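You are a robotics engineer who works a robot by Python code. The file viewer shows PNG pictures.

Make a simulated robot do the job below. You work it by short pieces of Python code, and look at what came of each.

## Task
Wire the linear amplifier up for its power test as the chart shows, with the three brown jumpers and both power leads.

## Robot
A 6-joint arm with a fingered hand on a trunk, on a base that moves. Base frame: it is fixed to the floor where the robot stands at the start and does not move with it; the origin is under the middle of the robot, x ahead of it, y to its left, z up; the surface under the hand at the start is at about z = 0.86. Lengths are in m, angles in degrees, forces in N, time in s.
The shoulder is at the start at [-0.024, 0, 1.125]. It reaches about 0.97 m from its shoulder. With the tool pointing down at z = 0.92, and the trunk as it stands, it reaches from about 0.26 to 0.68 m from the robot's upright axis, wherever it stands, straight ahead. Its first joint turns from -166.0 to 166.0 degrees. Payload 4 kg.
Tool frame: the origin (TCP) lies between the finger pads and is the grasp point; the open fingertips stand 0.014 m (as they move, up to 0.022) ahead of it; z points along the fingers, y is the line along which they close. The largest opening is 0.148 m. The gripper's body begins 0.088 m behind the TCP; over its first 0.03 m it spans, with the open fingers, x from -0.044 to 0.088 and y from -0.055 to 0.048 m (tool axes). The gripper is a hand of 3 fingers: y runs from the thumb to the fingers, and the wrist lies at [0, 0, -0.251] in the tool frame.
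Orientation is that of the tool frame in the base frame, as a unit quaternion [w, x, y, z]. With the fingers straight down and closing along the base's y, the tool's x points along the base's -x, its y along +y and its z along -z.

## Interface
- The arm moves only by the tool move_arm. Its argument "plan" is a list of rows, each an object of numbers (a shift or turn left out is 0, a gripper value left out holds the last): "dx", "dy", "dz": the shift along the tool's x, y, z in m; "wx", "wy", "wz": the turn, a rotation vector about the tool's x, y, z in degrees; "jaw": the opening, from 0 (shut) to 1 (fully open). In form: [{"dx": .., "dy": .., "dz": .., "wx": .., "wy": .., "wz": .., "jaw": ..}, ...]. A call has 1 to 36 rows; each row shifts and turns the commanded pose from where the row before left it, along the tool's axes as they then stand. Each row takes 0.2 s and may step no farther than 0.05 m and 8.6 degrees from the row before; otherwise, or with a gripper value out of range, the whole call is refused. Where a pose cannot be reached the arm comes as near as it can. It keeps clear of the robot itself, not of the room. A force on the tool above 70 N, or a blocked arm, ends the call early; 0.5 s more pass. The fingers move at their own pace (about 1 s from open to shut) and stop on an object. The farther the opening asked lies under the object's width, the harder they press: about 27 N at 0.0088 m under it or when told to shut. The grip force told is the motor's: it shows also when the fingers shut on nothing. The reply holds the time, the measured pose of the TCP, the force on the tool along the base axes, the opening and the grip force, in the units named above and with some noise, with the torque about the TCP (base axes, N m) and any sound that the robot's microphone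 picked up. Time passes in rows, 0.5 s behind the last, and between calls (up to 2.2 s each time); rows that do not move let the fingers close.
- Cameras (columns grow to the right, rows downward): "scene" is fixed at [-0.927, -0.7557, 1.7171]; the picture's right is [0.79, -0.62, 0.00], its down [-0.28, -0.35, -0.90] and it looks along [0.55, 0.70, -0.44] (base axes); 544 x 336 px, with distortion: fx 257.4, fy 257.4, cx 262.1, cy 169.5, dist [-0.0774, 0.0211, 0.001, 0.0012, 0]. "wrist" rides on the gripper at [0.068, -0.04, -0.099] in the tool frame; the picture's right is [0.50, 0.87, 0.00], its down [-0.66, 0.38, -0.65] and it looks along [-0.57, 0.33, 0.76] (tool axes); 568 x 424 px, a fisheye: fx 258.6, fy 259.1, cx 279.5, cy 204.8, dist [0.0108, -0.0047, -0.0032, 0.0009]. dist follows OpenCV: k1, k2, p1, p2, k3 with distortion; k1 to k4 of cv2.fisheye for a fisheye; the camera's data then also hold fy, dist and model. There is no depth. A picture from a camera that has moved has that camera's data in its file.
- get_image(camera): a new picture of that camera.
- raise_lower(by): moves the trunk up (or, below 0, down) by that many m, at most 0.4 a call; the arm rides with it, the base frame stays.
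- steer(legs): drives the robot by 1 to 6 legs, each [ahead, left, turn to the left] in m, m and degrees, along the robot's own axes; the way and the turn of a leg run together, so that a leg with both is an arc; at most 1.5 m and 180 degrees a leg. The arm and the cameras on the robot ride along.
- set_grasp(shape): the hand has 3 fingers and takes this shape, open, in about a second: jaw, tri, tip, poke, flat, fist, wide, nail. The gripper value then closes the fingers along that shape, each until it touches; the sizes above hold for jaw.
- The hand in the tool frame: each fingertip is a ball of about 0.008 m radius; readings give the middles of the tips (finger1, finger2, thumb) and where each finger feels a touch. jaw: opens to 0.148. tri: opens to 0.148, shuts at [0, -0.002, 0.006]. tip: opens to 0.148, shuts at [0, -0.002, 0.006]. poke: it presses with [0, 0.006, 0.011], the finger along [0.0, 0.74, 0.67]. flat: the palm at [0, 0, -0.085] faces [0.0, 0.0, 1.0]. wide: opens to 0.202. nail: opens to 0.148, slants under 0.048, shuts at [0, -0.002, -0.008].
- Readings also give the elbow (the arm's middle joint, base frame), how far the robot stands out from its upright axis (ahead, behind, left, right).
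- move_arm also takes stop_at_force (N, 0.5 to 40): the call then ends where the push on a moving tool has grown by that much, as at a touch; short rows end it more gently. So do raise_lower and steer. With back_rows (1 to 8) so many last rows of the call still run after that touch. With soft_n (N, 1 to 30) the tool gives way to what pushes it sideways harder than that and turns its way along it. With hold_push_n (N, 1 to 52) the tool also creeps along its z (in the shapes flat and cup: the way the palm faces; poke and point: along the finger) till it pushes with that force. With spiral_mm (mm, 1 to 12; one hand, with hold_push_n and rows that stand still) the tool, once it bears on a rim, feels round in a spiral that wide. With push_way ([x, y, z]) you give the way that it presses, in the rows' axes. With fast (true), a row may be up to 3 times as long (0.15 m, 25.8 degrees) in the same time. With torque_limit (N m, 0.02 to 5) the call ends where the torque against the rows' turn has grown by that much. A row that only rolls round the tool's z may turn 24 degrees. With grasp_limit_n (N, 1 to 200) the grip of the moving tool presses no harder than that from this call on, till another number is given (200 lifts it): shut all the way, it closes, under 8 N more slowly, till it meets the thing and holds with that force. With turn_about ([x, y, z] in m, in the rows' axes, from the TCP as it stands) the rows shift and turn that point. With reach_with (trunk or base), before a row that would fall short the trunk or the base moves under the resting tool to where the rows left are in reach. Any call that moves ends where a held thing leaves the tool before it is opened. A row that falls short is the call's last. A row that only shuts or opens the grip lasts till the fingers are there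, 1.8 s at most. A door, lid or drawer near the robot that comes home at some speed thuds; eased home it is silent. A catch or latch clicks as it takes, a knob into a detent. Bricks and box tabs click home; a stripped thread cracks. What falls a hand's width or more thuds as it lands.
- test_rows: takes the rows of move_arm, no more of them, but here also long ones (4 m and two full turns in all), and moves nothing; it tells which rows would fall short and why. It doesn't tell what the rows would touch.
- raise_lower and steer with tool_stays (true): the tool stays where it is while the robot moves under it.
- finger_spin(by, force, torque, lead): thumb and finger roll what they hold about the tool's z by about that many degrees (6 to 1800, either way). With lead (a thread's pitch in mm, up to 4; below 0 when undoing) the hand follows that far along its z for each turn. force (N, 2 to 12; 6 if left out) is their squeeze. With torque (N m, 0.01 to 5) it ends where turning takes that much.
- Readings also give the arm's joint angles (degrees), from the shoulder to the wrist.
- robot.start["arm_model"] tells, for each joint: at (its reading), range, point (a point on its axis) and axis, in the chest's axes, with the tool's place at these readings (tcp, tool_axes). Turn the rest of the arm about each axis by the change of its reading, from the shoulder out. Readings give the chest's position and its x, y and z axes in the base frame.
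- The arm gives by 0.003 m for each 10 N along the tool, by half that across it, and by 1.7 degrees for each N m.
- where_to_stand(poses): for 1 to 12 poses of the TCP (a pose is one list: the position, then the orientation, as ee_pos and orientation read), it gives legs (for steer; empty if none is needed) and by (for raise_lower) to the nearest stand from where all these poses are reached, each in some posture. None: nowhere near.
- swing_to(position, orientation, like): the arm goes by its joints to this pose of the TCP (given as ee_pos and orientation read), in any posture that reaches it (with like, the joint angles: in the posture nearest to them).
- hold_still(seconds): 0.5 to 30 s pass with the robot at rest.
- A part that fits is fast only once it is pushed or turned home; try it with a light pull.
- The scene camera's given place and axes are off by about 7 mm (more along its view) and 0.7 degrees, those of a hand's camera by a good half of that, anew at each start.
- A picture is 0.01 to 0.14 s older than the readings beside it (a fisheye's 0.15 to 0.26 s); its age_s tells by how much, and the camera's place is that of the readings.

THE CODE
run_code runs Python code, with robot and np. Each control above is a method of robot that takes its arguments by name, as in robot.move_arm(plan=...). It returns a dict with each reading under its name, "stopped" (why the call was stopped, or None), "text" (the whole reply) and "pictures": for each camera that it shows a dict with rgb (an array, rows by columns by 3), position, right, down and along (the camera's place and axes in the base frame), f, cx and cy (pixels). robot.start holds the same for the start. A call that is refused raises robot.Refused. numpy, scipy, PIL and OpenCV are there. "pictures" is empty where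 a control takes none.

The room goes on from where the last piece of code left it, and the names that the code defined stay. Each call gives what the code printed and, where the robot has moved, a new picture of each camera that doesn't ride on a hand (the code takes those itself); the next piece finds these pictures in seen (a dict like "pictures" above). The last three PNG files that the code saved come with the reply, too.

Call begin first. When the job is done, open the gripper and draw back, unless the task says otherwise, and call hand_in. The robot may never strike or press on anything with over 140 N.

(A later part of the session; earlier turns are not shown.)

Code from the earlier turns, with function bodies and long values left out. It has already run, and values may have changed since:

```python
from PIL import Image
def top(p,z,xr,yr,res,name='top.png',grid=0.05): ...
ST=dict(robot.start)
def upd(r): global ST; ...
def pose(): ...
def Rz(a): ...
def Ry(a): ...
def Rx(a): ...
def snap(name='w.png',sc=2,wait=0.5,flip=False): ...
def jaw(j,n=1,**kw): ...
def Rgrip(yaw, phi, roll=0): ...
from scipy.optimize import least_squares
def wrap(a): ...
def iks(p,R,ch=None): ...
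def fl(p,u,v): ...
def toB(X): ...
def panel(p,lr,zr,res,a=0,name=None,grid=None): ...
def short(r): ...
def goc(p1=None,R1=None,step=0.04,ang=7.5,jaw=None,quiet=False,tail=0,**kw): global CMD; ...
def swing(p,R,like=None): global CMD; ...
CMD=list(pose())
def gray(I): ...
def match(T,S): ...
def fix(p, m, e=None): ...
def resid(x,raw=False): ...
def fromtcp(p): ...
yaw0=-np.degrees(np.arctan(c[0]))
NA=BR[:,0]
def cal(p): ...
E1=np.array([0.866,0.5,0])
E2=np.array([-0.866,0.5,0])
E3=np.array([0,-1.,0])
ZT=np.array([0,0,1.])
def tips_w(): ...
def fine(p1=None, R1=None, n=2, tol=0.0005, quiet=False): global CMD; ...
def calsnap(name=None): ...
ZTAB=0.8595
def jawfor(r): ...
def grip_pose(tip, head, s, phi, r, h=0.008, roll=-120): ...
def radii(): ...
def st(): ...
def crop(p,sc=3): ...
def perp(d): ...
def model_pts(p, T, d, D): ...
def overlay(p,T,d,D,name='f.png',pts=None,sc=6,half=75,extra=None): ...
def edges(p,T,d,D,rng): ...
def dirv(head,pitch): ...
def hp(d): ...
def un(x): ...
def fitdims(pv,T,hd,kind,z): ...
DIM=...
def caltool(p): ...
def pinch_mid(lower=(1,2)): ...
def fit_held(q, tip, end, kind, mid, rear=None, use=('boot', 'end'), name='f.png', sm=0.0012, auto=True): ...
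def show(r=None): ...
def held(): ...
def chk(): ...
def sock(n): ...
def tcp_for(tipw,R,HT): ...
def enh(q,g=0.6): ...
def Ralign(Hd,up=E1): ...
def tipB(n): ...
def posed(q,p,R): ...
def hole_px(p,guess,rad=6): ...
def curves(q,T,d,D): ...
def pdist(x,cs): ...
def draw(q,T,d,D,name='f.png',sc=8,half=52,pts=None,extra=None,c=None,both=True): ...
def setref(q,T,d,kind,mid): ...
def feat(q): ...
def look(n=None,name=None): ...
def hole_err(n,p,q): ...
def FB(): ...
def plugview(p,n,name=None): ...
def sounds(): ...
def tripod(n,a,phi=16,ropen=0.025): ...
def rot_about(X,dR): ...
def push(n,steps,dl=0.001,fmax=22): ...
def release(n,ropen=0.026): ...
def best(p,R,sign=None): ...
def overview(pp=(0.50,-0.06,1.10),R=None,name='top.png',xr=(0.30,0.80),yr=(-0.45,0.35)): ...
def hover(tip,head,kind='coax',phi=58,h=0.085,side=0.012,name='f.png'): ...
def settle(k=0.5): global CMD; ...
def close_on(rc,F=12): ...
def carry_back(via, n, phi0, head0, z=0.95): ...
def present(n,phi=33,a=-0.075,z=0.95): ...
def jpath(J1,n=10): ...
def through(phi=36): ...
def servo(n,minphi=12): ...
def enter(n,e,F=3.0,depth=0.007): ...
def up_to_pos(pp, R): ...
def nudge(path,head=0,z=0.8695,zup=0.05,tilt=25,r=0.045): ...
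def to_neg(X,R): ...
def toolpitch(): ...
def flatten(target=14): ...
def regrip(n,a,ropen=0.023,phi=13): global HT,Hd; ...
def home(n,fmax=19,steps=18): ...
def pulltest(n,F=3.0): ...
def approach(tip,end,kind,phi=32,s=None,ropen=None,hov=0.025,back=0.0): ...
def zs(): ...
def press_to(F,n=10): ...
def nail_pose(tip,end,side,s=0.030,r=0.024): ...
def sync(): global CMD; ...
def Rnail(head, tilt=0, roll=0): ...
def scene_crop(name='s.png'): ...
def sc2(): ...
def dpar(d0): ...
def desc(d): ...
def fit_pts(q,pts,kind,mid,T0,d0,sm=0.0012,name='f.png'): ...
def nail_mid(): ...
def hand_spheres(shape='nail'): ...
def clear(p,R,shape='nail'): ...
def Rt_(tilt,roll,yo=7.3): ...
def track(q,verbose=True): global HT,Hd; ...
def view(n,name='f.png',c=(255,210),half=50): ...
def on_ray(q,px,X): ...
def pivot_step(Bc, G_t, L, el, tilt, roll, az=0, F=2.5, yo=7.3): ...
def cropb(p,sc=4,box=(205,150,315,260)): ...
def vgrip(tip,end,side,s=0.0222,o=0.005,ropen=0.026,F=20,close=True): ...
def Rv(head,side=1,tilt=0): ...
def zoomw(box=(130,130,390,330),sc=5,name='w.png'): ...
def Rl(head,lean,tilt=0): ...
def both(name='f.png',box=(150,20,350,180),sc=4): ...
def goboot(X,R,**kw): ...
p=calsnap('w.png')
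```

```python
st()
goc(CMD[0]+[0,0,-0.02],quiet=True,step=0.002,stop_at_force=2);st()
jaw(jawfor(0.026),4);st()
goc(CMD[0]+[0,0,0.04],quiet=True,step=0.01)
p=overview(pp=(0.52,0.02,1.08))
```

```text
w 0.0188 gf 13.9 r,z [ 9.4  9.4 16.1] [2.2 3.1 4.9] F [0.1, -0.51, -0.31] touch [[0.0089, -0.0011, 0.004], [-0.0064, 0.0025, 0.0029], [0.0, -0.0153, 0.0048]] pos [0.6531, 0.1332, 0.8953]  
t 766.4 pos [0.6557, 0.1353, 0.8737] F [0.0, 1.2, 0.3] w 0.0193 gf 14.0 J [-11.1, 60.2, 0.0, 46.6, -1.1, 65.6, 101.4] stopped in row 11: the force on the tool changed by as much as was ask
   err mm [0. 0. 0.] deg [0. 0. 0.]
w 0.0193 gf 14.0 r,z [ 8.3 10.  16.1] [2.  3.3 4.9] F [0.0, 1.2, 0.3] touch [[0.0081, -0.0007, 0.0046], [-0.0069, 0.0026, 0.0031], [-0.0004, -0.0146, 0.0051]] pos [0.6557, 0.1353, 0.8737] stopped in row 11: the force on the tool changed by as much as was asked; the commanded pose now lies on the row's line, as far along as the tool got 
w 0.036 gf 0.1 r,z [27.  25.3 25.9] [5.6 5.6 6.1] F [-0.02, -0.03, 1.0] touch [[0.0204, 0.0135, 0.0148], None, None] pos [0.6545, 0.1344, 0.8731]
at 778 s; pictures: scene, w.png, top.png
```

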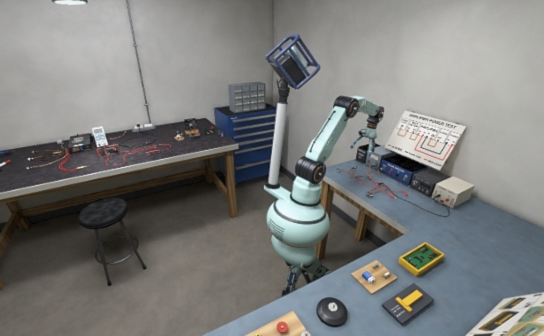

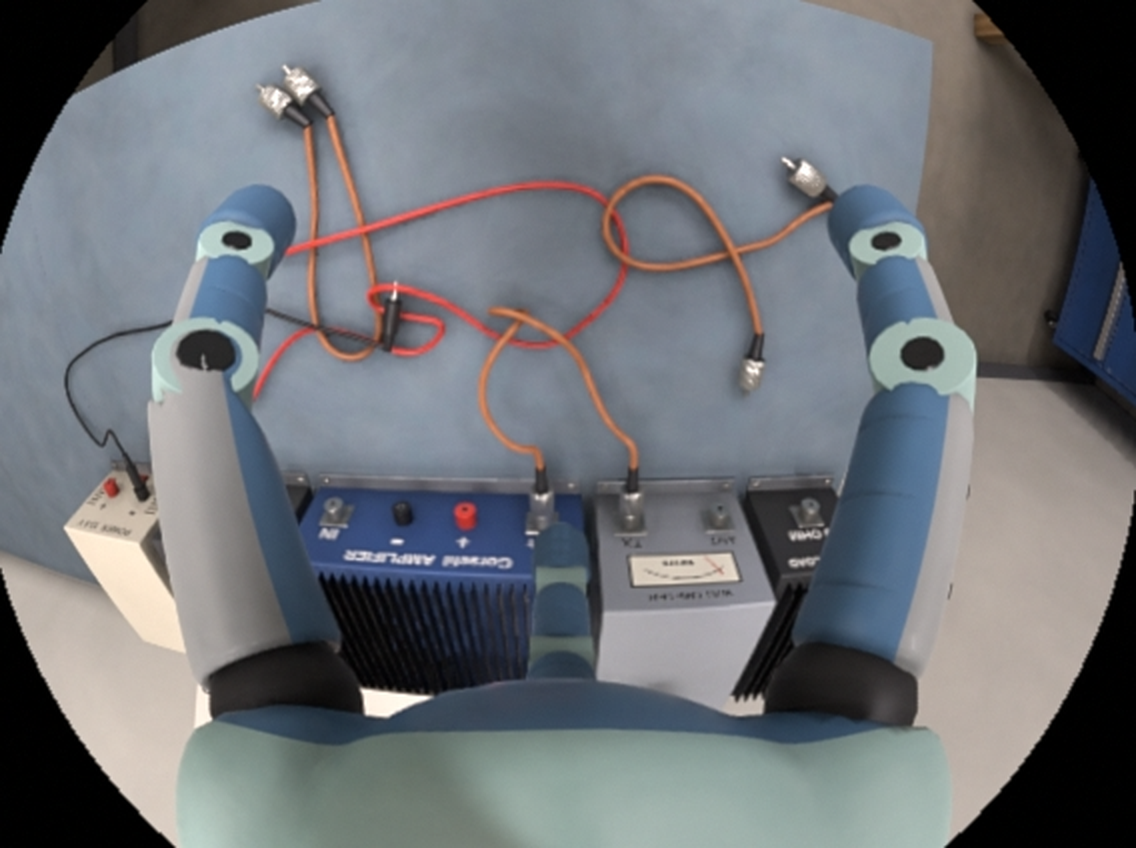

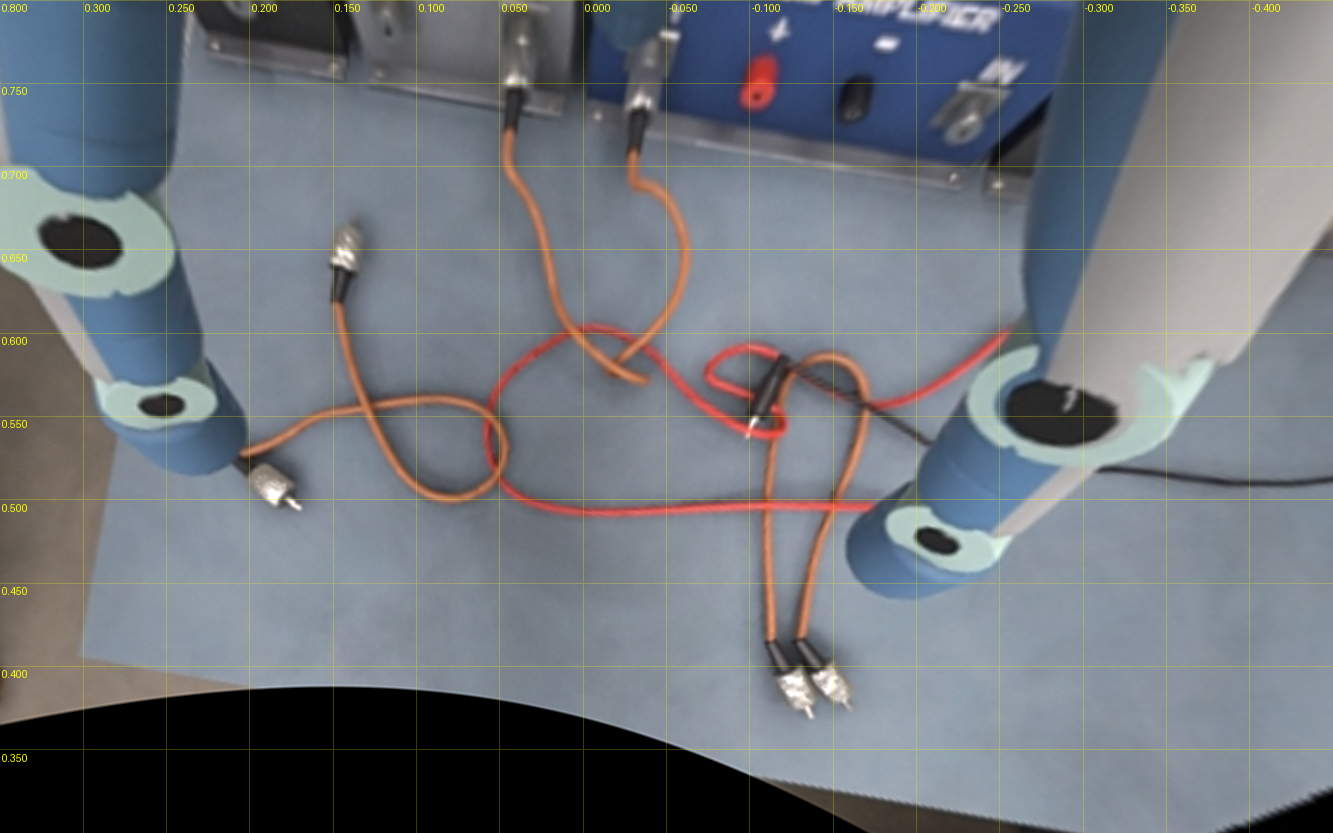

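```python
tip=(0.667,0.139);head=-10
for ph in (58,45,32):
    pg,Rg=grip_pose(tip,head,0.029,ph,0.0185,h=0.0095);print(ph,iks(pg,Rg),iks(pg+[0,0,0.07],Rg))
print(ST['joint angles'])
```

```text
58 [(array([-17.,  43.,   0.,  90., -59.,  19., 140.]), 32.0), (array([-17.,  43.,   0.,  90., 121., -19., -40.]), 43.0)] [(array([-18.,  36.,   0.,  90., -44.,  23., 125.]), 47.0), (array([-18.,  36.,   0.,  90., 136., -23., -55.]), 28.0)]
45 [(array([-19.,  43.,   0.,  99.,  64., -25.,  18.]), 48.0), (array([ -19.,   43.,    0.,   99., -116.,   25., -162.]), 10.0)] [(array([-20.,  35.,   0., 100.,  80., -23.,   1.]), 47.0), (array([ -20.,   35.,    0.,  100., -100.,   23., -179.]), -7.0)]
32 [(array([-21.,  46.,   0., 104.,  44., -42.,  40.]), 43.0), (array([ -21.,   46.,    0.,  104., -136.,   42., -140.]), 28.0)] [(array([-22.,  37.,   0., 107.,  50., -38.,  32.]), 40.0), (array([ -22.,   37.,    0.,  107., -130.,   38., -148.]), 24.0)]
[-1.5, 27.5, 0.0, 74.6, 1.5, 80.1, -48.8]
at 778 s; pictures: none, as the robot has not moved
```

```python
jaw(0.6,2)
X=np.array([0.60,0.13,1.0]);R=Rgrip(-10,42,-120);to_neg(X,R)
p=hover(tip,head,phi=47,h=0.075)
```

```text
t 782.7 pos [0.6, 0.1303, 1.0003] F [-0.2, 0.0, -1.2] w 0.0893 gf 0.2 J [-20.6, 25.2, 0.0, 110.9, 72.9, -25.2, 8.2] 
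   err mm [0.  0.3 0.3] deg [ 0.12 -0.19  0.13]
t 783.6 pos [0.6376, 0.1329, 0.9336] F [0.7, 0.4, -0.1] w 0.1308 gf 0.0 J [-18.5, 36.2, 0.0, 100.3, 80.3, -21.3, 0.3]
at 784 s; pictures: scene, w.png, f.png
```

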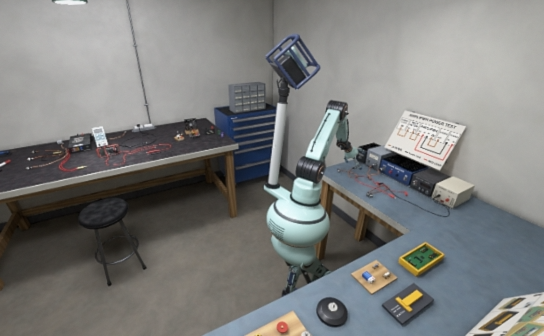

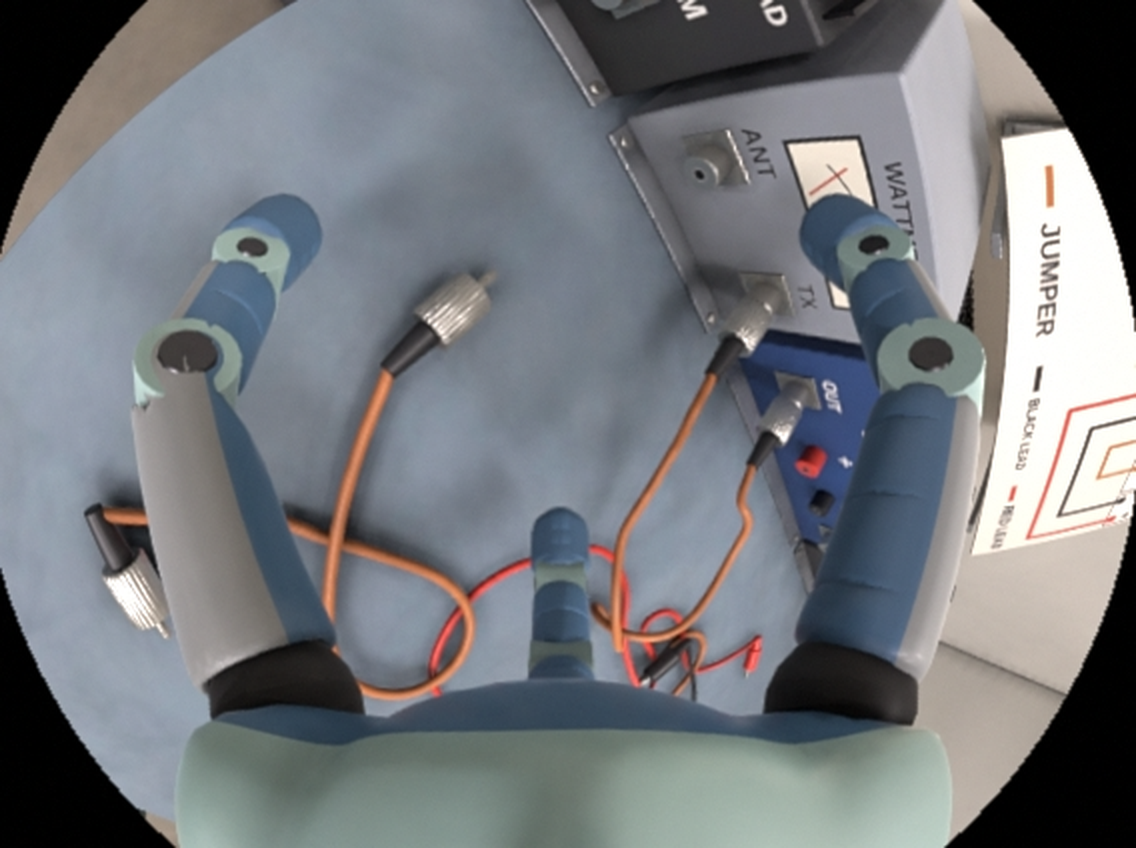

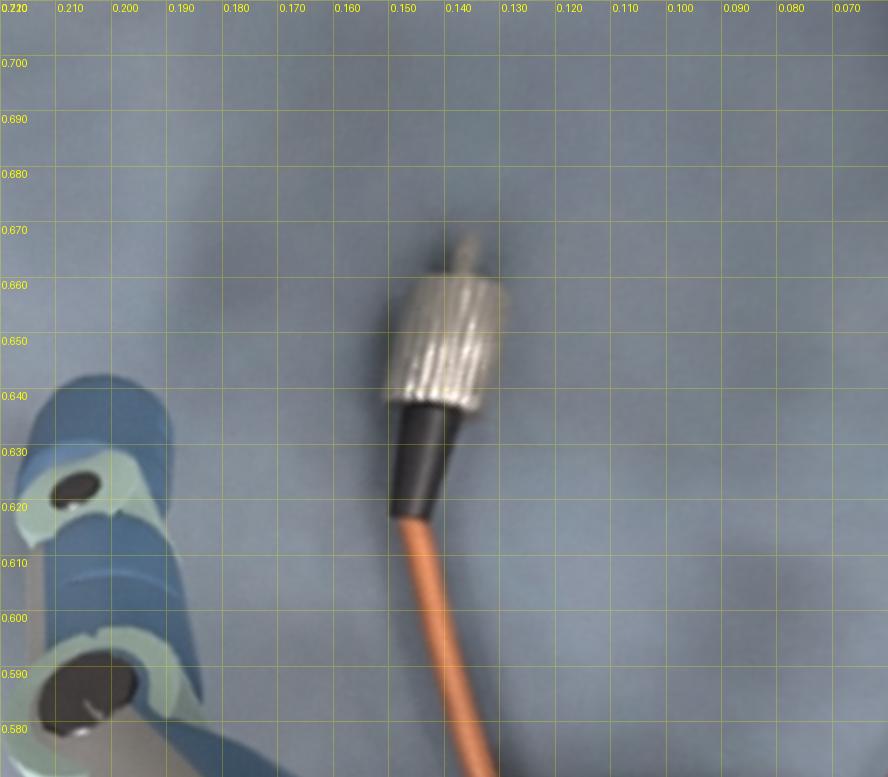

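```python
pg,Rg,rc,head=approach((0.6685,0.1350),(0.6168,0.1462),'coax',phi=32,s=0.029)
p=snap('f0.png')
close_on(rc)
goc(CMD[0]+[0,0,0.02],quiet=True,step=0.004,tail=1);st()
p=snap('w.png')
```

```text
t 792.0 pos [0.6385, 0.1423, 0.8832] F [0.6, -0.8, 1.0] w 0.0328 gf 0.1 J [-21.9, 46.3, 0.0, 103.6, 48.0, -42.1, 37.7] stopped in row 11: the force on the tool changed by as much as was ask
   err mm [0. 0. 0.] deg [0. 0. 0.]
head -12.2 off mm [-1.5  1.1  3.2] tips z [0.9006 0.8707 0.8698]
w 0.0328 gf 0.1 r,z [24.1 23.7 24. ] [5.8 5.8 5.6] F [0.6, -0.8, 1.0] touch [None, None, [-0.0049, -0.0245, 0.0152]] pos [0.6385, 0.1423, 0.8832] stopped in row 11: the force on the tool changed by as much as was asked; the commanded pose now lies on the row's line, as far along as the tool got 
w 0.0247 gf 1.3 r,z [17.8 18.5 18.7] [4.7 4.2 4.8] F [-0.19, -0.05, 0.56] touch [None, [-0.0132, 0.0035, 0.0064], [-0.0053, -0.0116, 0.0047]] pos [0.6405, 0.1422, 0.8819]  
t 795.1 pos [0.6411, 0.142, 0.8801] F [0.2, -0.3, 2.0] w 0.026 gf 0.1 J [-21.9, 46.6, 0.0, 103.5, 47.9, -42.2, 37.8] stopped in row 4: the held thing left the tool; the commanded pose is 
   err mm [0. 0. 0.] deg [0. 0. 0.]
w 0.0261 gf 0.1 r,z [21.5 21.6 20.1] [6.6 6.2 6.6] F [0.4, -0.4, 4.3] touch [None, [-0.0244, 0.0092, 0.0115], [-0.0044, -0.0224, 0.0154]] pos [0.641, 0.142, 0.8803]  
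w 0.0145 gf 11.2 r,z [ 8.5 18.9 18.1] [6.5 5.9 6.7] F [-0.05, 0.1, 1.87] touch [[0.0027, 0.0009, 0.0102], [-0.0121, 0.004, 0.0065], [-0.0038, -0.012, 0.0057]] pos [0.6408, 0.1422, 0.8799]  
[[0.6507 0.1402 0.8837]
 [0.6375 0.1258 0.8692]
 [0.6452 0.1575 0.869 ]]
t 798.6 pos [0.6396, 0.1407, 0.8914] F [-0.4, -0.3, 0.6] w 0.0071 gf 4.2 J [-21.8, 45.0, 0.0, 104.0, 48.7, -41.5, 36.7] stopped in row 5: the held thing left the tool; the commanded pose is 
   err mm [0. 0. 0.] deg [0. 0. 0.]
w 0.0071 gf 4.2 r,z [ 4.9 10.  17.1] [6.4 6.6 6.2] F [-0.4, -0.3, 0.6] touch None pos [0.6396, 0.1407, 0.8914] stopped in row 5: the held thing left the tool; the commanded pose is now the measured one
at 799 s; pictures: scene, f0.png, w.png
```

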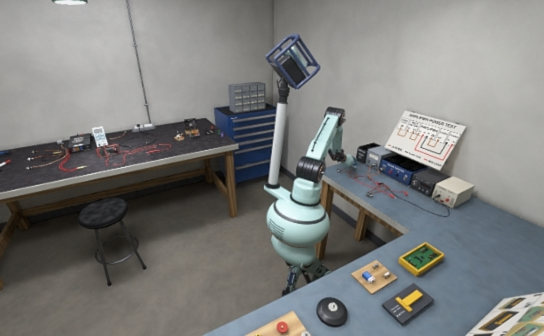

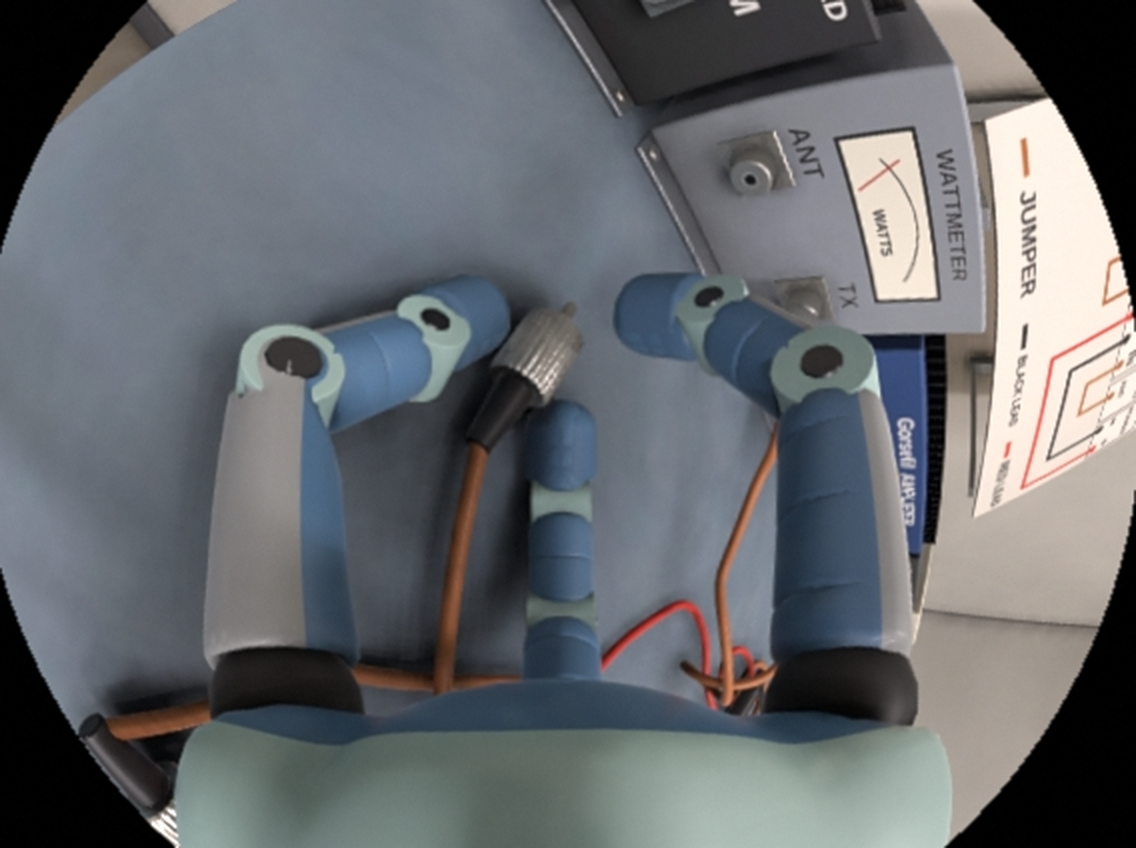

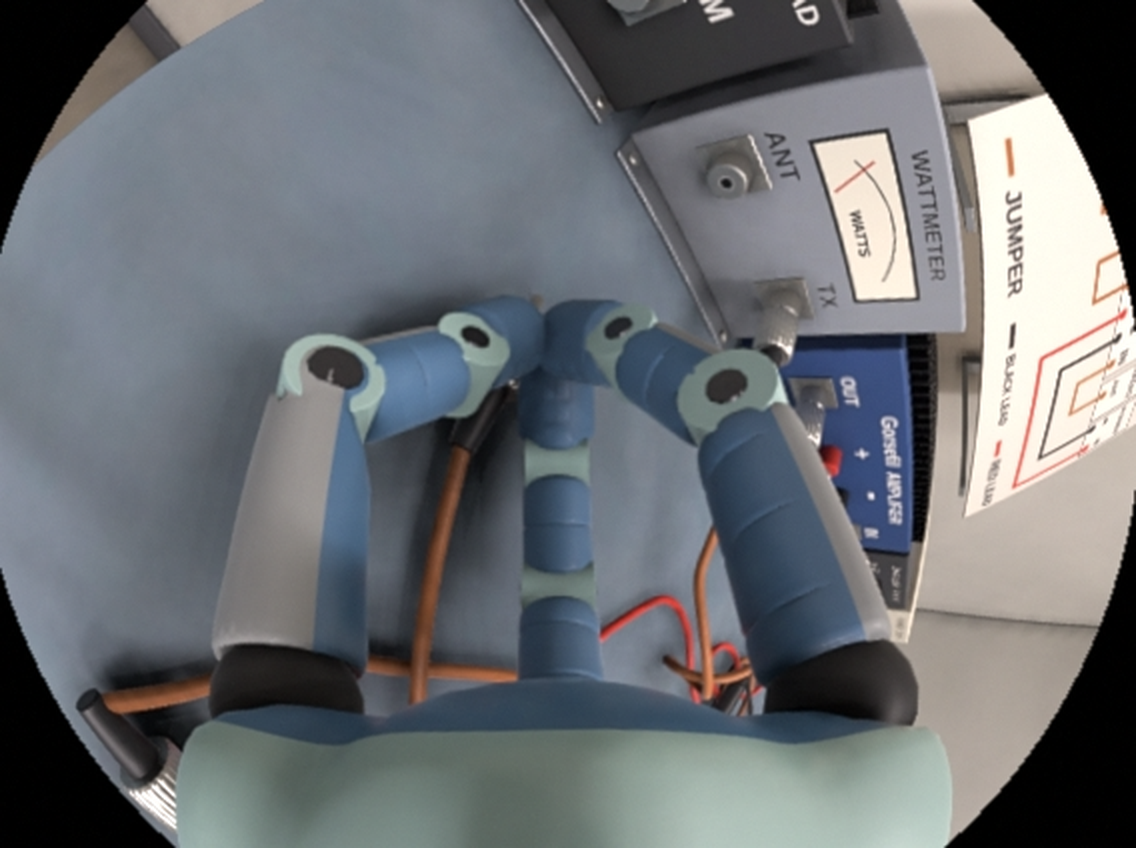

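```python
goc(CMD[0]+[-0.02,0,0.06],quiet=True,step=0.01)
R=Rnail(-12);X=np.array([0.60,0.14,0.99]);print(iks(X,R))
up_to_pos(X,R)
upd(robot.set_grasp(shape='nail'))
def vhover(c,head,h=0.085,kind='coax',name='f.png',side=-1):
    R=Rgrip(head+90*side,90,0);X=np.array([c[0],c[1],ZTAB+h])
    goc(X,R,quiet=True,jaw=0.75);p=calsnap('w.png');c=np.round(c,2)
    top(p,ZTAB+DIM[kind]['rb'],(c[0]-0.07,c[0]+0.07),(c[1]-0.08,c[1]+0.08),0.00018,name,0.01);return p
p=vhover((0.635,0.14),-12)
```

```text
[(array([-13.,  42.,   0.,  64.,  -2.,  67., -64.]), 48.0), (array([-13.,  42.,   0.,  64., 178., -67., 116.]), -14.0)]
t 804.5 pos [0.6004, 0.1402, 0.9906] F [0.2, 0.5, 0.8] w 0.0 gf 12.0 J [-13.1, 41.4, 0.0, 64.7, -1.9, 66.2, -64.3] 
   err mm [0.4 0.2 0.6] deg [ 0.08 -0.35  0.07]
at 807 s; pictures: scene, w.png, f.png
```

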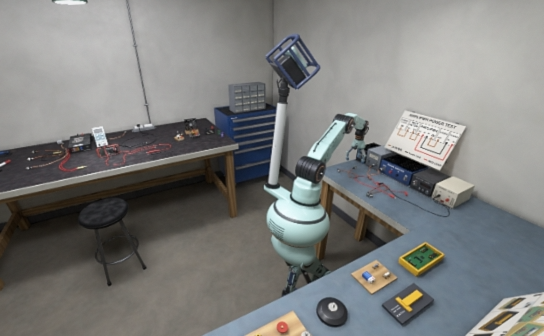

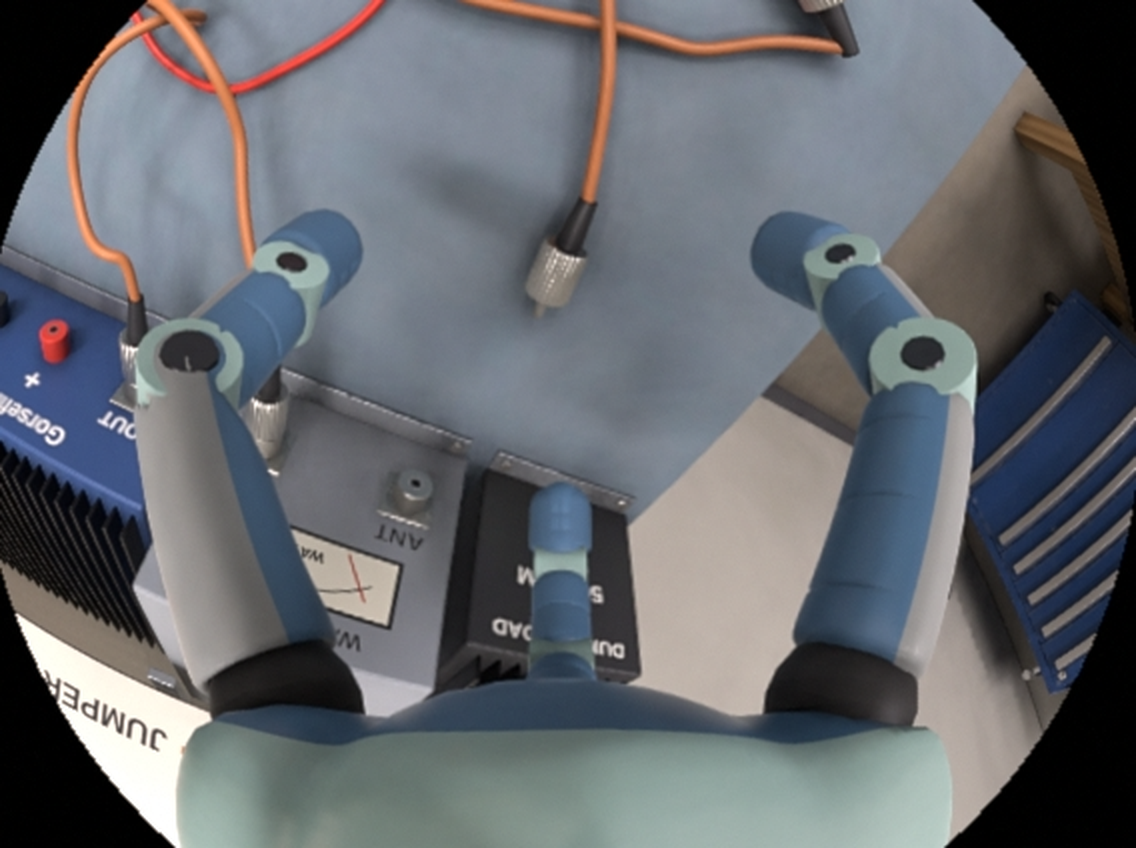

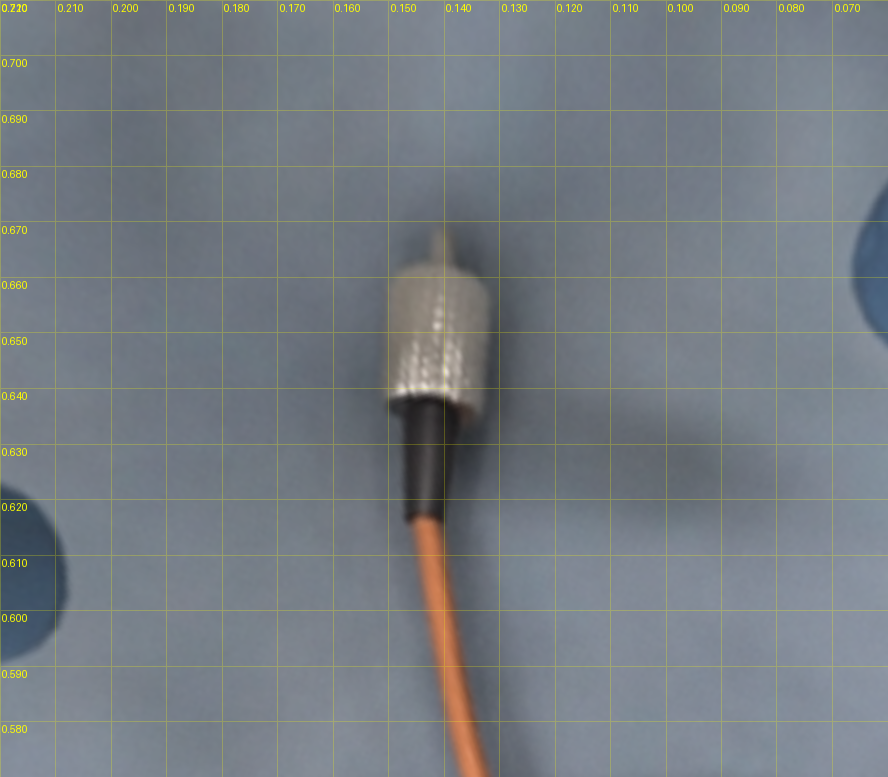

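```python
def nail_down(tip,end,s,r=0.024,o=0.006,side=-1,dz=0.0):
    head=np.degrees(np.arctan2(tip[1]-end[1],tip[0]-end[0]));d=Rz(head)[:,0]
    R=Rgrip(head+90*side,90,0);X=np.array([tip[0],tip[1],ZTAB+dz])-s*d+R@np.array([0,o,0])
    goc(X+[0,0,0.05],R,jaw=jawfor(r),quiet=True,tail=2);settle(0.7)
    goc(X+[0,0,0.022],R,quiet=True,step=0.01);settle(0.5)
    goc(X+[0,0,-0.003],step=0.001,stop_at_force=3,quiet=True)
    print('head',round(head,1),'off mm',((pose()[0]-X)*1000).round(1),'tips z',tips_w()[:,2]);st();return X,R,head
def nail_close(F=6):
    upd(robot.move_arm(plan=[dict(jaw=0.0),{},{},{}],grasp_limit_n=F,hold_push_n=3));sync();st()
X,R,head=nail_down((0.669,0.1405),(0.616,0.1435),0.048,o=0.007)
a=crop(snap(None))
nail_close();b=crop(snap(None))
Image.fromarray(np.hstack([a,b])).save('f.png')
```

```text
t 815.7 pos [0.6205, 0.1505, 0.8606] F [-0.5, -0.6, 1.0] w 0.032 gf 0.1 J [-13.2, 55.1, 0.0, 60.0, -2.0, 57.4, -72.4] stopped in row 24: the force on the tool changed by as much as was ask
   err mm [0. 0. 0.] deg [0. 0. 0.]
head -3.2 off mm [-1.   0.3  1.1] tips z [0.8684 0.869  0.8689]
w 0.032 gf 0.1 r,z [24.3 23.3 24.2] [-7.8 -8.3 -8.4] F [-0.5, -0.6, 1.0] touch [[0.0159, 0.0098, 0.0001], None, None] pos [0.6205, 0.1505, 0.8606] stopped in row 24: the force on the tool changed by as much as was asked; the commanded pose now lies on the row's line, as far along as the tool got 
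w 0.0058 gf 6.1 r,z [ 5.1  9.4 13.5] [ -9.  -10.3  -8.6] F [-0.75, 0.76, 2.9] touch [[0.003, 0.0016, -0.0016], [-0.0056, -0.0004, -0.009], [-0.0022, -0.0082, -0.0079]] pos [0.6195, 0.1506, 0.8584]
at 819 s; pictures: scene, f.png
```

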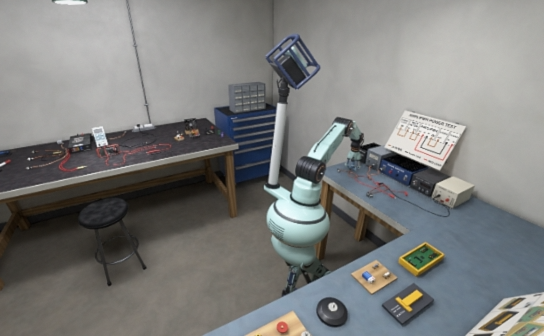

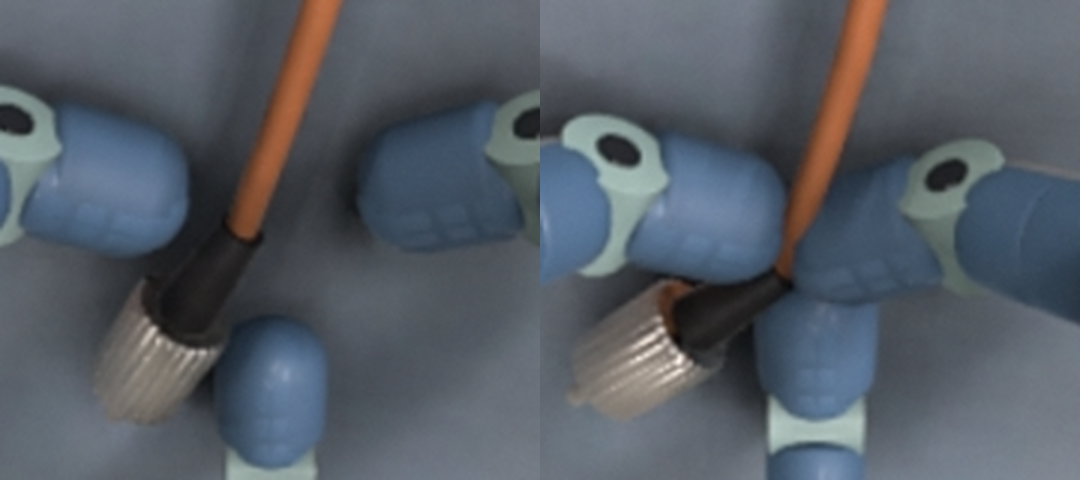

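```python
jaw(jawfor(0.024),3);goc(CMD[0]+[0,0,0.04],quiet=True,step=0.006)
goc(CMD[0]+[-0.02,0,0.06],quiet=True)
upd(robot.set_grasp(shape='jaw'));jaw(0.7,2)
X=np.array([0.59,0.14,1.0]);R=Rgrip(-20,42,-120);to_neg(X,R)
p=hover((0.672,0.13),-25,phi=45,h=0.075)
```

```text
t 828.5 pos [0.5897, 0.1393, 0.9998] F [0.0, 0.9, 0.5] w 0.1044 gf 0.0 J [-25.3, 26.9, 0.0, 107.9, 88.3, -34.2, 3.4] 
   err mm [-0.3 -0.7 -0.2] deg [0.07 0.08 0.07]
t 829.6 pos [0.638, 0.1311, 0.9329] F [0.1, 0.5, 0.8] w 0.1334 gf 0.0 J [-22.3, 39.4, 0.0, 94.7, 95.5, -33.6, -1.2]
at 830 s; pictures: scene, w.png, f.png
```

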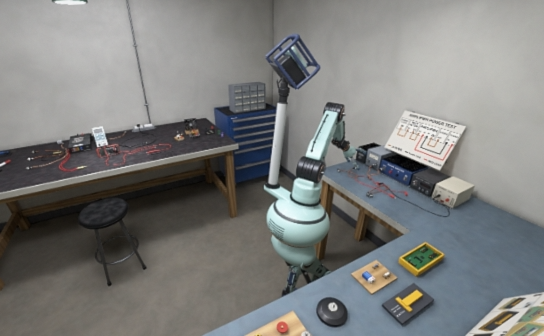

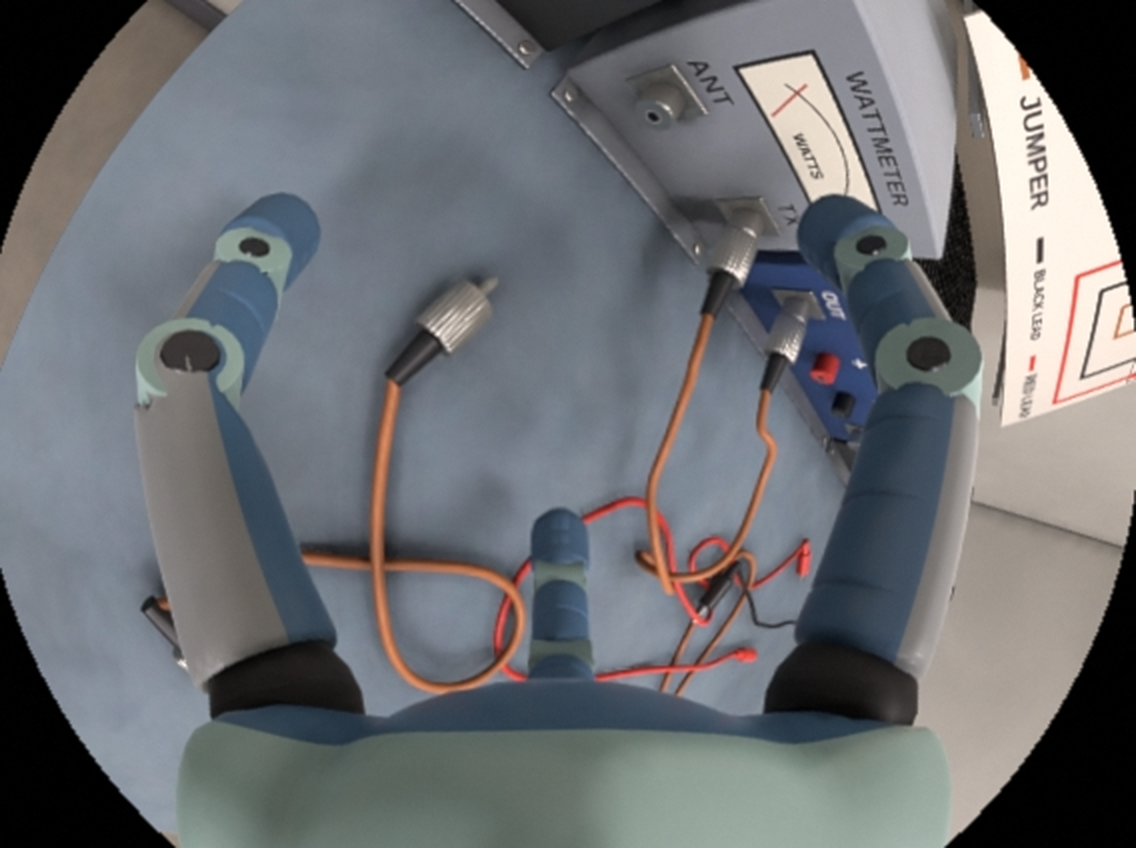

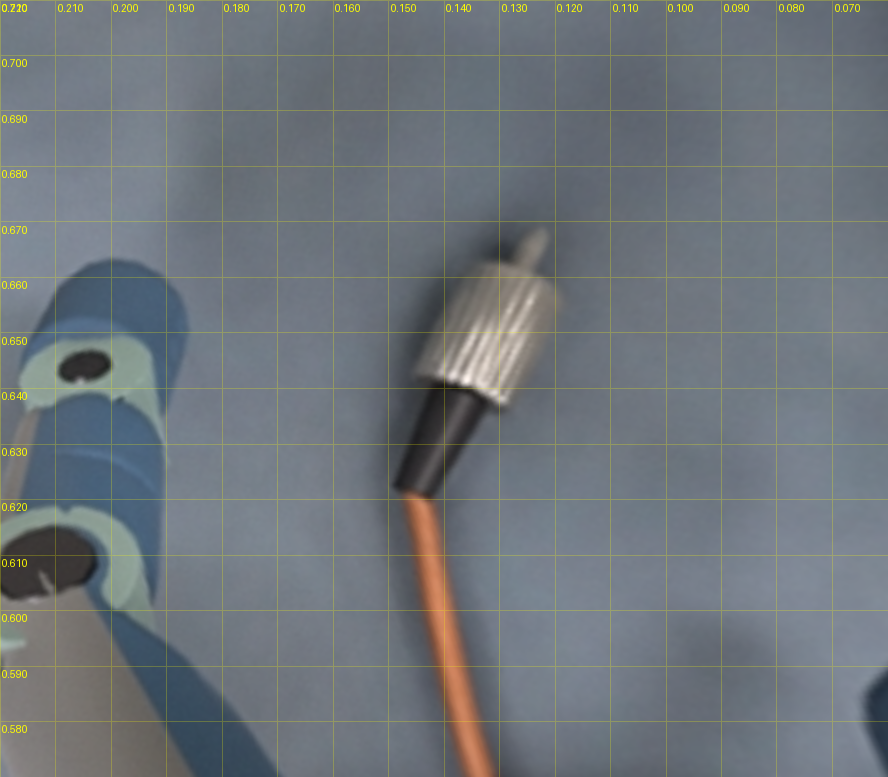

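```python
pg,Rg,rc,head=approach((0.6692,0.1222),(0.621,0.1455),'coax',phi=33,s=0.026,ropen=0.0255)
goc(CMD[0]+[0,0,-0.006],step=0.001,stop_at_force=2.5,quiet=True);st()
a=crop(snap(None))
jaw(jawfor(0.016),4,grasp_limit_n=200);st();print(tips_w())
b=crop(snap(None))
Image.fromarray(np.hstack([a,b])).save('f.png')
```

```text
t 837.9 pos [0.6457, 0.1346, 0.8836] F [0.9, 0.0, 0.2] w 0.0364 gf 0.1 J [-24.7, 49.0, 0.0, 95.4, 71.5, -45.4, 25.7] stopped in row 12: the force on the tool changed by as much as was ask
   err mm [0. 0. 0.] deg [0. 0. 0.]
head -25.8 off mm [-0.1  1.1  3.6] tips z [0.9014 0.8693 0.8701]
w 0.0364 gf 0.1 r,z [25.  26.5 24.7] [5.8 6.3 5.8] F [0.9, 0.0, 0.2] touch [None, None, [-0.0052, -0.0275, 0.0142]] pos [0.6457, 0.1346, 0.8836] stopped in row 12: the force on the tool changed by as much as was asked; the commanded pose now lies on the row's line, as far along as the tool got 
t 839.0 pos [0.6456, 0.1348, 0.8837] F [0.5, -0.4, 1.1] w 0.0356 gf 0.0 J [-24.8, 49.0, 0.0, 95.4, 71.5, -45.4, 25.7] stopped in row 3: the force on the tool changed by as much as was aske
   err mm [0. 0. 0.] deg [0. 0. 0.]
w 0.0356 gf 0.0 r,z [25.  26.5 24.7] [5.8 6.3 5.8] F [0.5, -0.4, 1.1] touch [None, None, [-0.0055, -0.0266, 0.015]] pos [0.6456, 0.1348, 0.8837] stopped in row 3: the force on the tool changed by as much as was asked; the commanded pose now lies on the row's line, as far along as the tool got 
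w 0.0144 gf 2.2 r,z [ 8.3  8.8 13. ] [2.4 3.6 3.4] F [-0.12, 0.06, 2.26] touch [None, [-0.004, 0.0043, 0.0098], [-0.0051, -0.009, 0.0063]] pos [0.6456, 0.1351, 0.8839]  
[[0.6524 0.1342 0.8896]
 [0.644  0.1246 0.882 ]
 [0.65   0.1456 0.8767]]
at 842 s; pictures: scene, f.png
```

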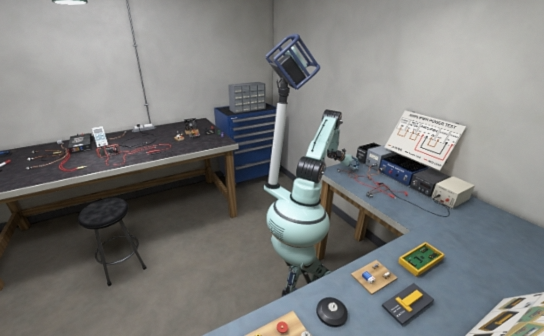

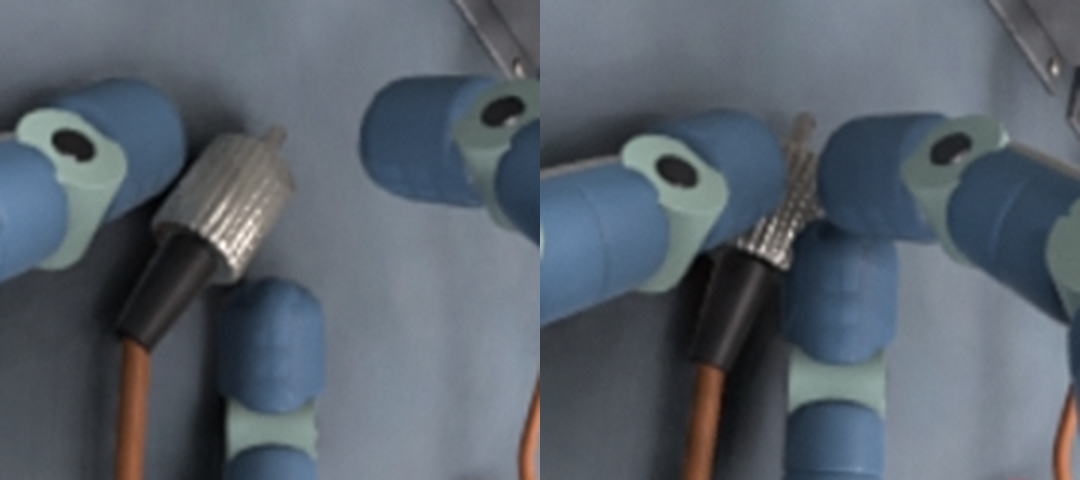

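```python
jaw(jawfor(0.026),3);goc(CMD[0]+[-0.01,0,0.05],quiet=True,step=0.008)
def sdf(P,kind='coax'):
    D=DIM[kind];s=-P[0];rho=np.hypot(P[1],P[2])
    prof=np.array([[0,0],[0,D['rp']],[D['Lp'],D['rp']],[D['Lp'],D['rb']],[D['Lp']+D['Lb'],D['rb']],[D['Lp']+D['Lb'],D['r1']],[D['Lp']+D['Lb']+D['Lo'],D['r2']],[D['Lp']+D['Lb']+D['Lo'],0]])
    best_=None
    for a,b in zip(prof[:-1],prof[1:]):
        t=np.clip(((np.array([s,rho])-a)@(b-a))/((b-a)@(b-a)),0,1);c=a+t*(b-a);d=np.hypot(s-c[0],rho-c[1])
        if best_ is None or d<best_[0]: best_=(d,c)
    return best_
def Rs(head,tilt,roll,yo): return Rz(head)@Ry(-tilt)@Rx(roll)@Rz(yo)@Rgrip(-90,90,0)
def jaw_spheres(r):
    out=[]
    for e,ri in zip((E1,E2,E3),r):
        tp=ri*e+0.006*ZT;dip=(ri+0.0125)*e-0.008*ZT;pip=(ri+0.034)*e-0.0346*ZT
        out+=[(tp,0.008),(dip,0.009),(pip,0.0105),(0.04*e-0.085*ZT,0.01)]
    return out
def design(tilt,sc,rb=0.0065,verbose=True):
    def f(x):
        roll,yo,y,z,r=x;R=Rs(0,tilt,roll,yo);C=np.array([-sc,y,z])
        T=[C+R@(r*e) for e in (E1,E2,E3)]
        return np.r_[[sdf(t)[0]-rb for t in T],T[0][2]-0.0006,T[2][2]-0.0006]*1000
    s=least_squares(f,[-10,8,0.004,0.003,0.016],x_scale=[5,5,.001,.001,.001]);roll,yo,y,z,r=s.x
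    R=Rs(0,tilt,roll,yo);C=np.array([-sc,y,z]);T=[C+R@(r*e) for e in (E1,E2,E3)]
    tcp=C-R@(0.006*ZT);fw=max((tcp+R@c)[0]+rr for c,rr in jaw_spheres([r]*3))
    if verbose: print('tilt',tilt,'sc',sc,'roll %.1f yo %.1f r %.1f'%(roll,yo,r*1000),'C',(C*1000).round(1),'s(rear,front,thumb)',[round(-t[0]*1000,1) for t in T],'ang',[round(np.degrees(np.arctan2(t[2],t[1]))) for t in T],'clear@mouth %.1f'%((0.014-fw)*1000),'res %.2f'%np.abs(s.fun).max())
    return dict(tilt=tilt,roll=roll,yo=yo,C=C,r=r,tcp=tcp)
for tilt in (10,15,20,25):
    for sc in (0.028,0.031,0.034): design(tilt,sc)
```

```text
tilt 10 sc 0.028 roll 7.4 yo 6.1 r 18.3 C [-28.    2.9   2.6] s(rear,front,thumb) [np.float64(44.6), np.float64(13.7), np.float64(25.7)] ang [3, 25, 178] clear@mouth -2.4 res 0.00
tilt 10 sc 0.031 roll 7.6 yo 6.7 r 18.2 C [-31.    2.8   2.6] s(rear,front,thumb) [np.float64(47.6), np.float64(16.9), np.float64(28.5)] ang [3, 26, 178] clear@mouth 1.0 res 0.00
tilt 10 sc 0.034 roll 7.7 yo 7.3 r 18.1 C [-34.    2.7   2.6] s(rear,front,thumb) [np.float64(50.6), np.float64(20.1), np.float64(31.3)] ang [4, 26, 178] clear@mouth 4.4 res 0.00
tilt 15 sc 0.028 roll 10.2 yo 3.4 r 17.9 C [-28.    2.5   3.4] s(rear,front,thumb) [np.float64(43.8), np.float64(14.0), np.float64(26.2)] ang [3, 36, 178] clear@mouth 1.3 res 0.00
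tilt 15 sc 0.031 roll 10.4 yo 4.0 r 17.8 C [-31.    2.4   3.4] s(rear,front,thumb) [np.float64(46.8), np.float64(17.2), np.float64(29.0)] ang [3, 36, 178] clear@mouth 4.7 res 0.00
tilt 15 sc 0.034 roll 10.7 yo 4.6 r 17.7 C [-34.    2.3   3.4] s(rear,front,thumb) [np.float64(49.8), np.float64(20.4), np.float64(31.8)] ang [4, 36, 178] clear@mouth 8.1 res 0.00
tilt 20 sc 0.028 roll 12.1 yo -0.1 r 17.4 C [-28.    1.9   4. ] s(rear,front,thumb) [np.float64(42.8), np.float64(14.4), np.float64(26.8)] ang [3, 46, 178] clear@mouth 5.1 res 0.00
tilt 20 sc 0.031 roll 12.4 yo 0.5 r 17.3 C [-31.    1.8   4. ] s(rear,front,thumb) [np.float64(45.8), np.float64(17.6), np.float64(29.6)] ang [3, 46, 178] clear@mouth 8.4 res 0.00
tilt 20 sc 0.034 roll 12.7 yo 1.1 r 17.2 C [-34.    1.7   4. ] s(rear,front,thumb) [np.float64(48.8), np.float64(20.8), np.float64(32.4)] ang [3, 46, 178] clear@mouth 11.8 res 0.00
tilt 25 sc 0.028 roll 13.0 yo -4.3 r 16.9 C [-28.    1.3   4.6] s(rear,front,thumb) [np.float64(41.6), np.float64(14.9), np.float64(27.5)] ang [3, 56, 178] clear@mouth 8.8 res 0.00
tilt 25 sc 0.031 roll 13.4 yo -3.6 r 16.8 C [-31.    1.2   4.6] s(rear,front,thumb) [np.float64(44.6), np.float64(18.1), np.float64(30.3)] ang [3, 56, 178] clear@mouth 12.1 res 0.00
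tilt 25 sc 0.034 roll 13.7 yo -3.0 r 16.7 C [-34.    1.1   4.6] s(rear,front,thumb) [np.float64(47.6), np.float64(21.3), np.float64(33.1)] ang [3, 56, 178] clear@mouth 15.5 res 0.00
at 846 s; pictures: scene
```

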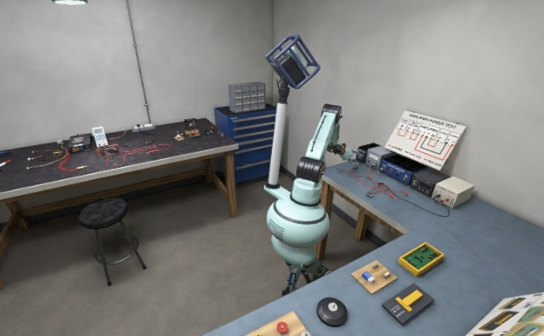

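```python
GD=design(19,0.032)
X=np.array([0.60,0.14,0.99]);R=Rnail(-15);up_to_pos(X,R)
p=vhover((0.64,0.135),-15)
for n in ('DL','WANT','IN','RANT'):
    R=Rs(yaw0,GD['tilt'],GD['roll'],GD['yo']);P=sock(n)+Rz(yaw0)@GD['tcp'];print(n,iks(P,R)[0],iks(P-0.04*NA+[0,0,0.02],R)[0])
```

```text
tilt 19 sc 0.032 roll 12.2 yo 1.5 r 17.4 C [-32.    1.9   3.9] s(rear,front,thumb) [np.float64(47.0), np.float64(18.6), np.float64(30.4)] ang [3, 44, 178] clear@mouth 8.8 res 0.00
t 850.6 pos [0.5995, 0.1387, 0.99] F [-0.7, 0.8, 0.3] w 0.0364 gf 0.1 J [-13.0, 41.5, 0.0, 64.3, -1.8, 66.7, -61.5] 
   err mm [-0.5 -1.3  0. ] deg [ 0.   -0.    0.18]
DL (array([-13.,  56.,   0.,  52.,   3.,  43., -72.]), 50.0) (array([-15.,  48.,   0.,  66.,   2.,  37., -71.]), 64.0)
WANT (array([ -7.,  51.,   0.,  63.,   9.,  38., -83.]), 61.0) (array([ -8.,  43.,   0.,  75.,   9.,  33., -82.]), 72.0)
IN (array([  22.,   48.,    0.,   69.,   28.,   43., -123.]), 49.0) (array([  22.,   41.,    0.,   80.,   30.,   39., -127.]), 45.0)
RANT (array([  28.,   52.,    0.,   62.,   28.,   48., -128.]), 44.0) (array([  29.,   44.,    0.,   75.,   31.,   44., -132.]), 40.0)
at 852 s; pictures: scene, w.png, f.png
```

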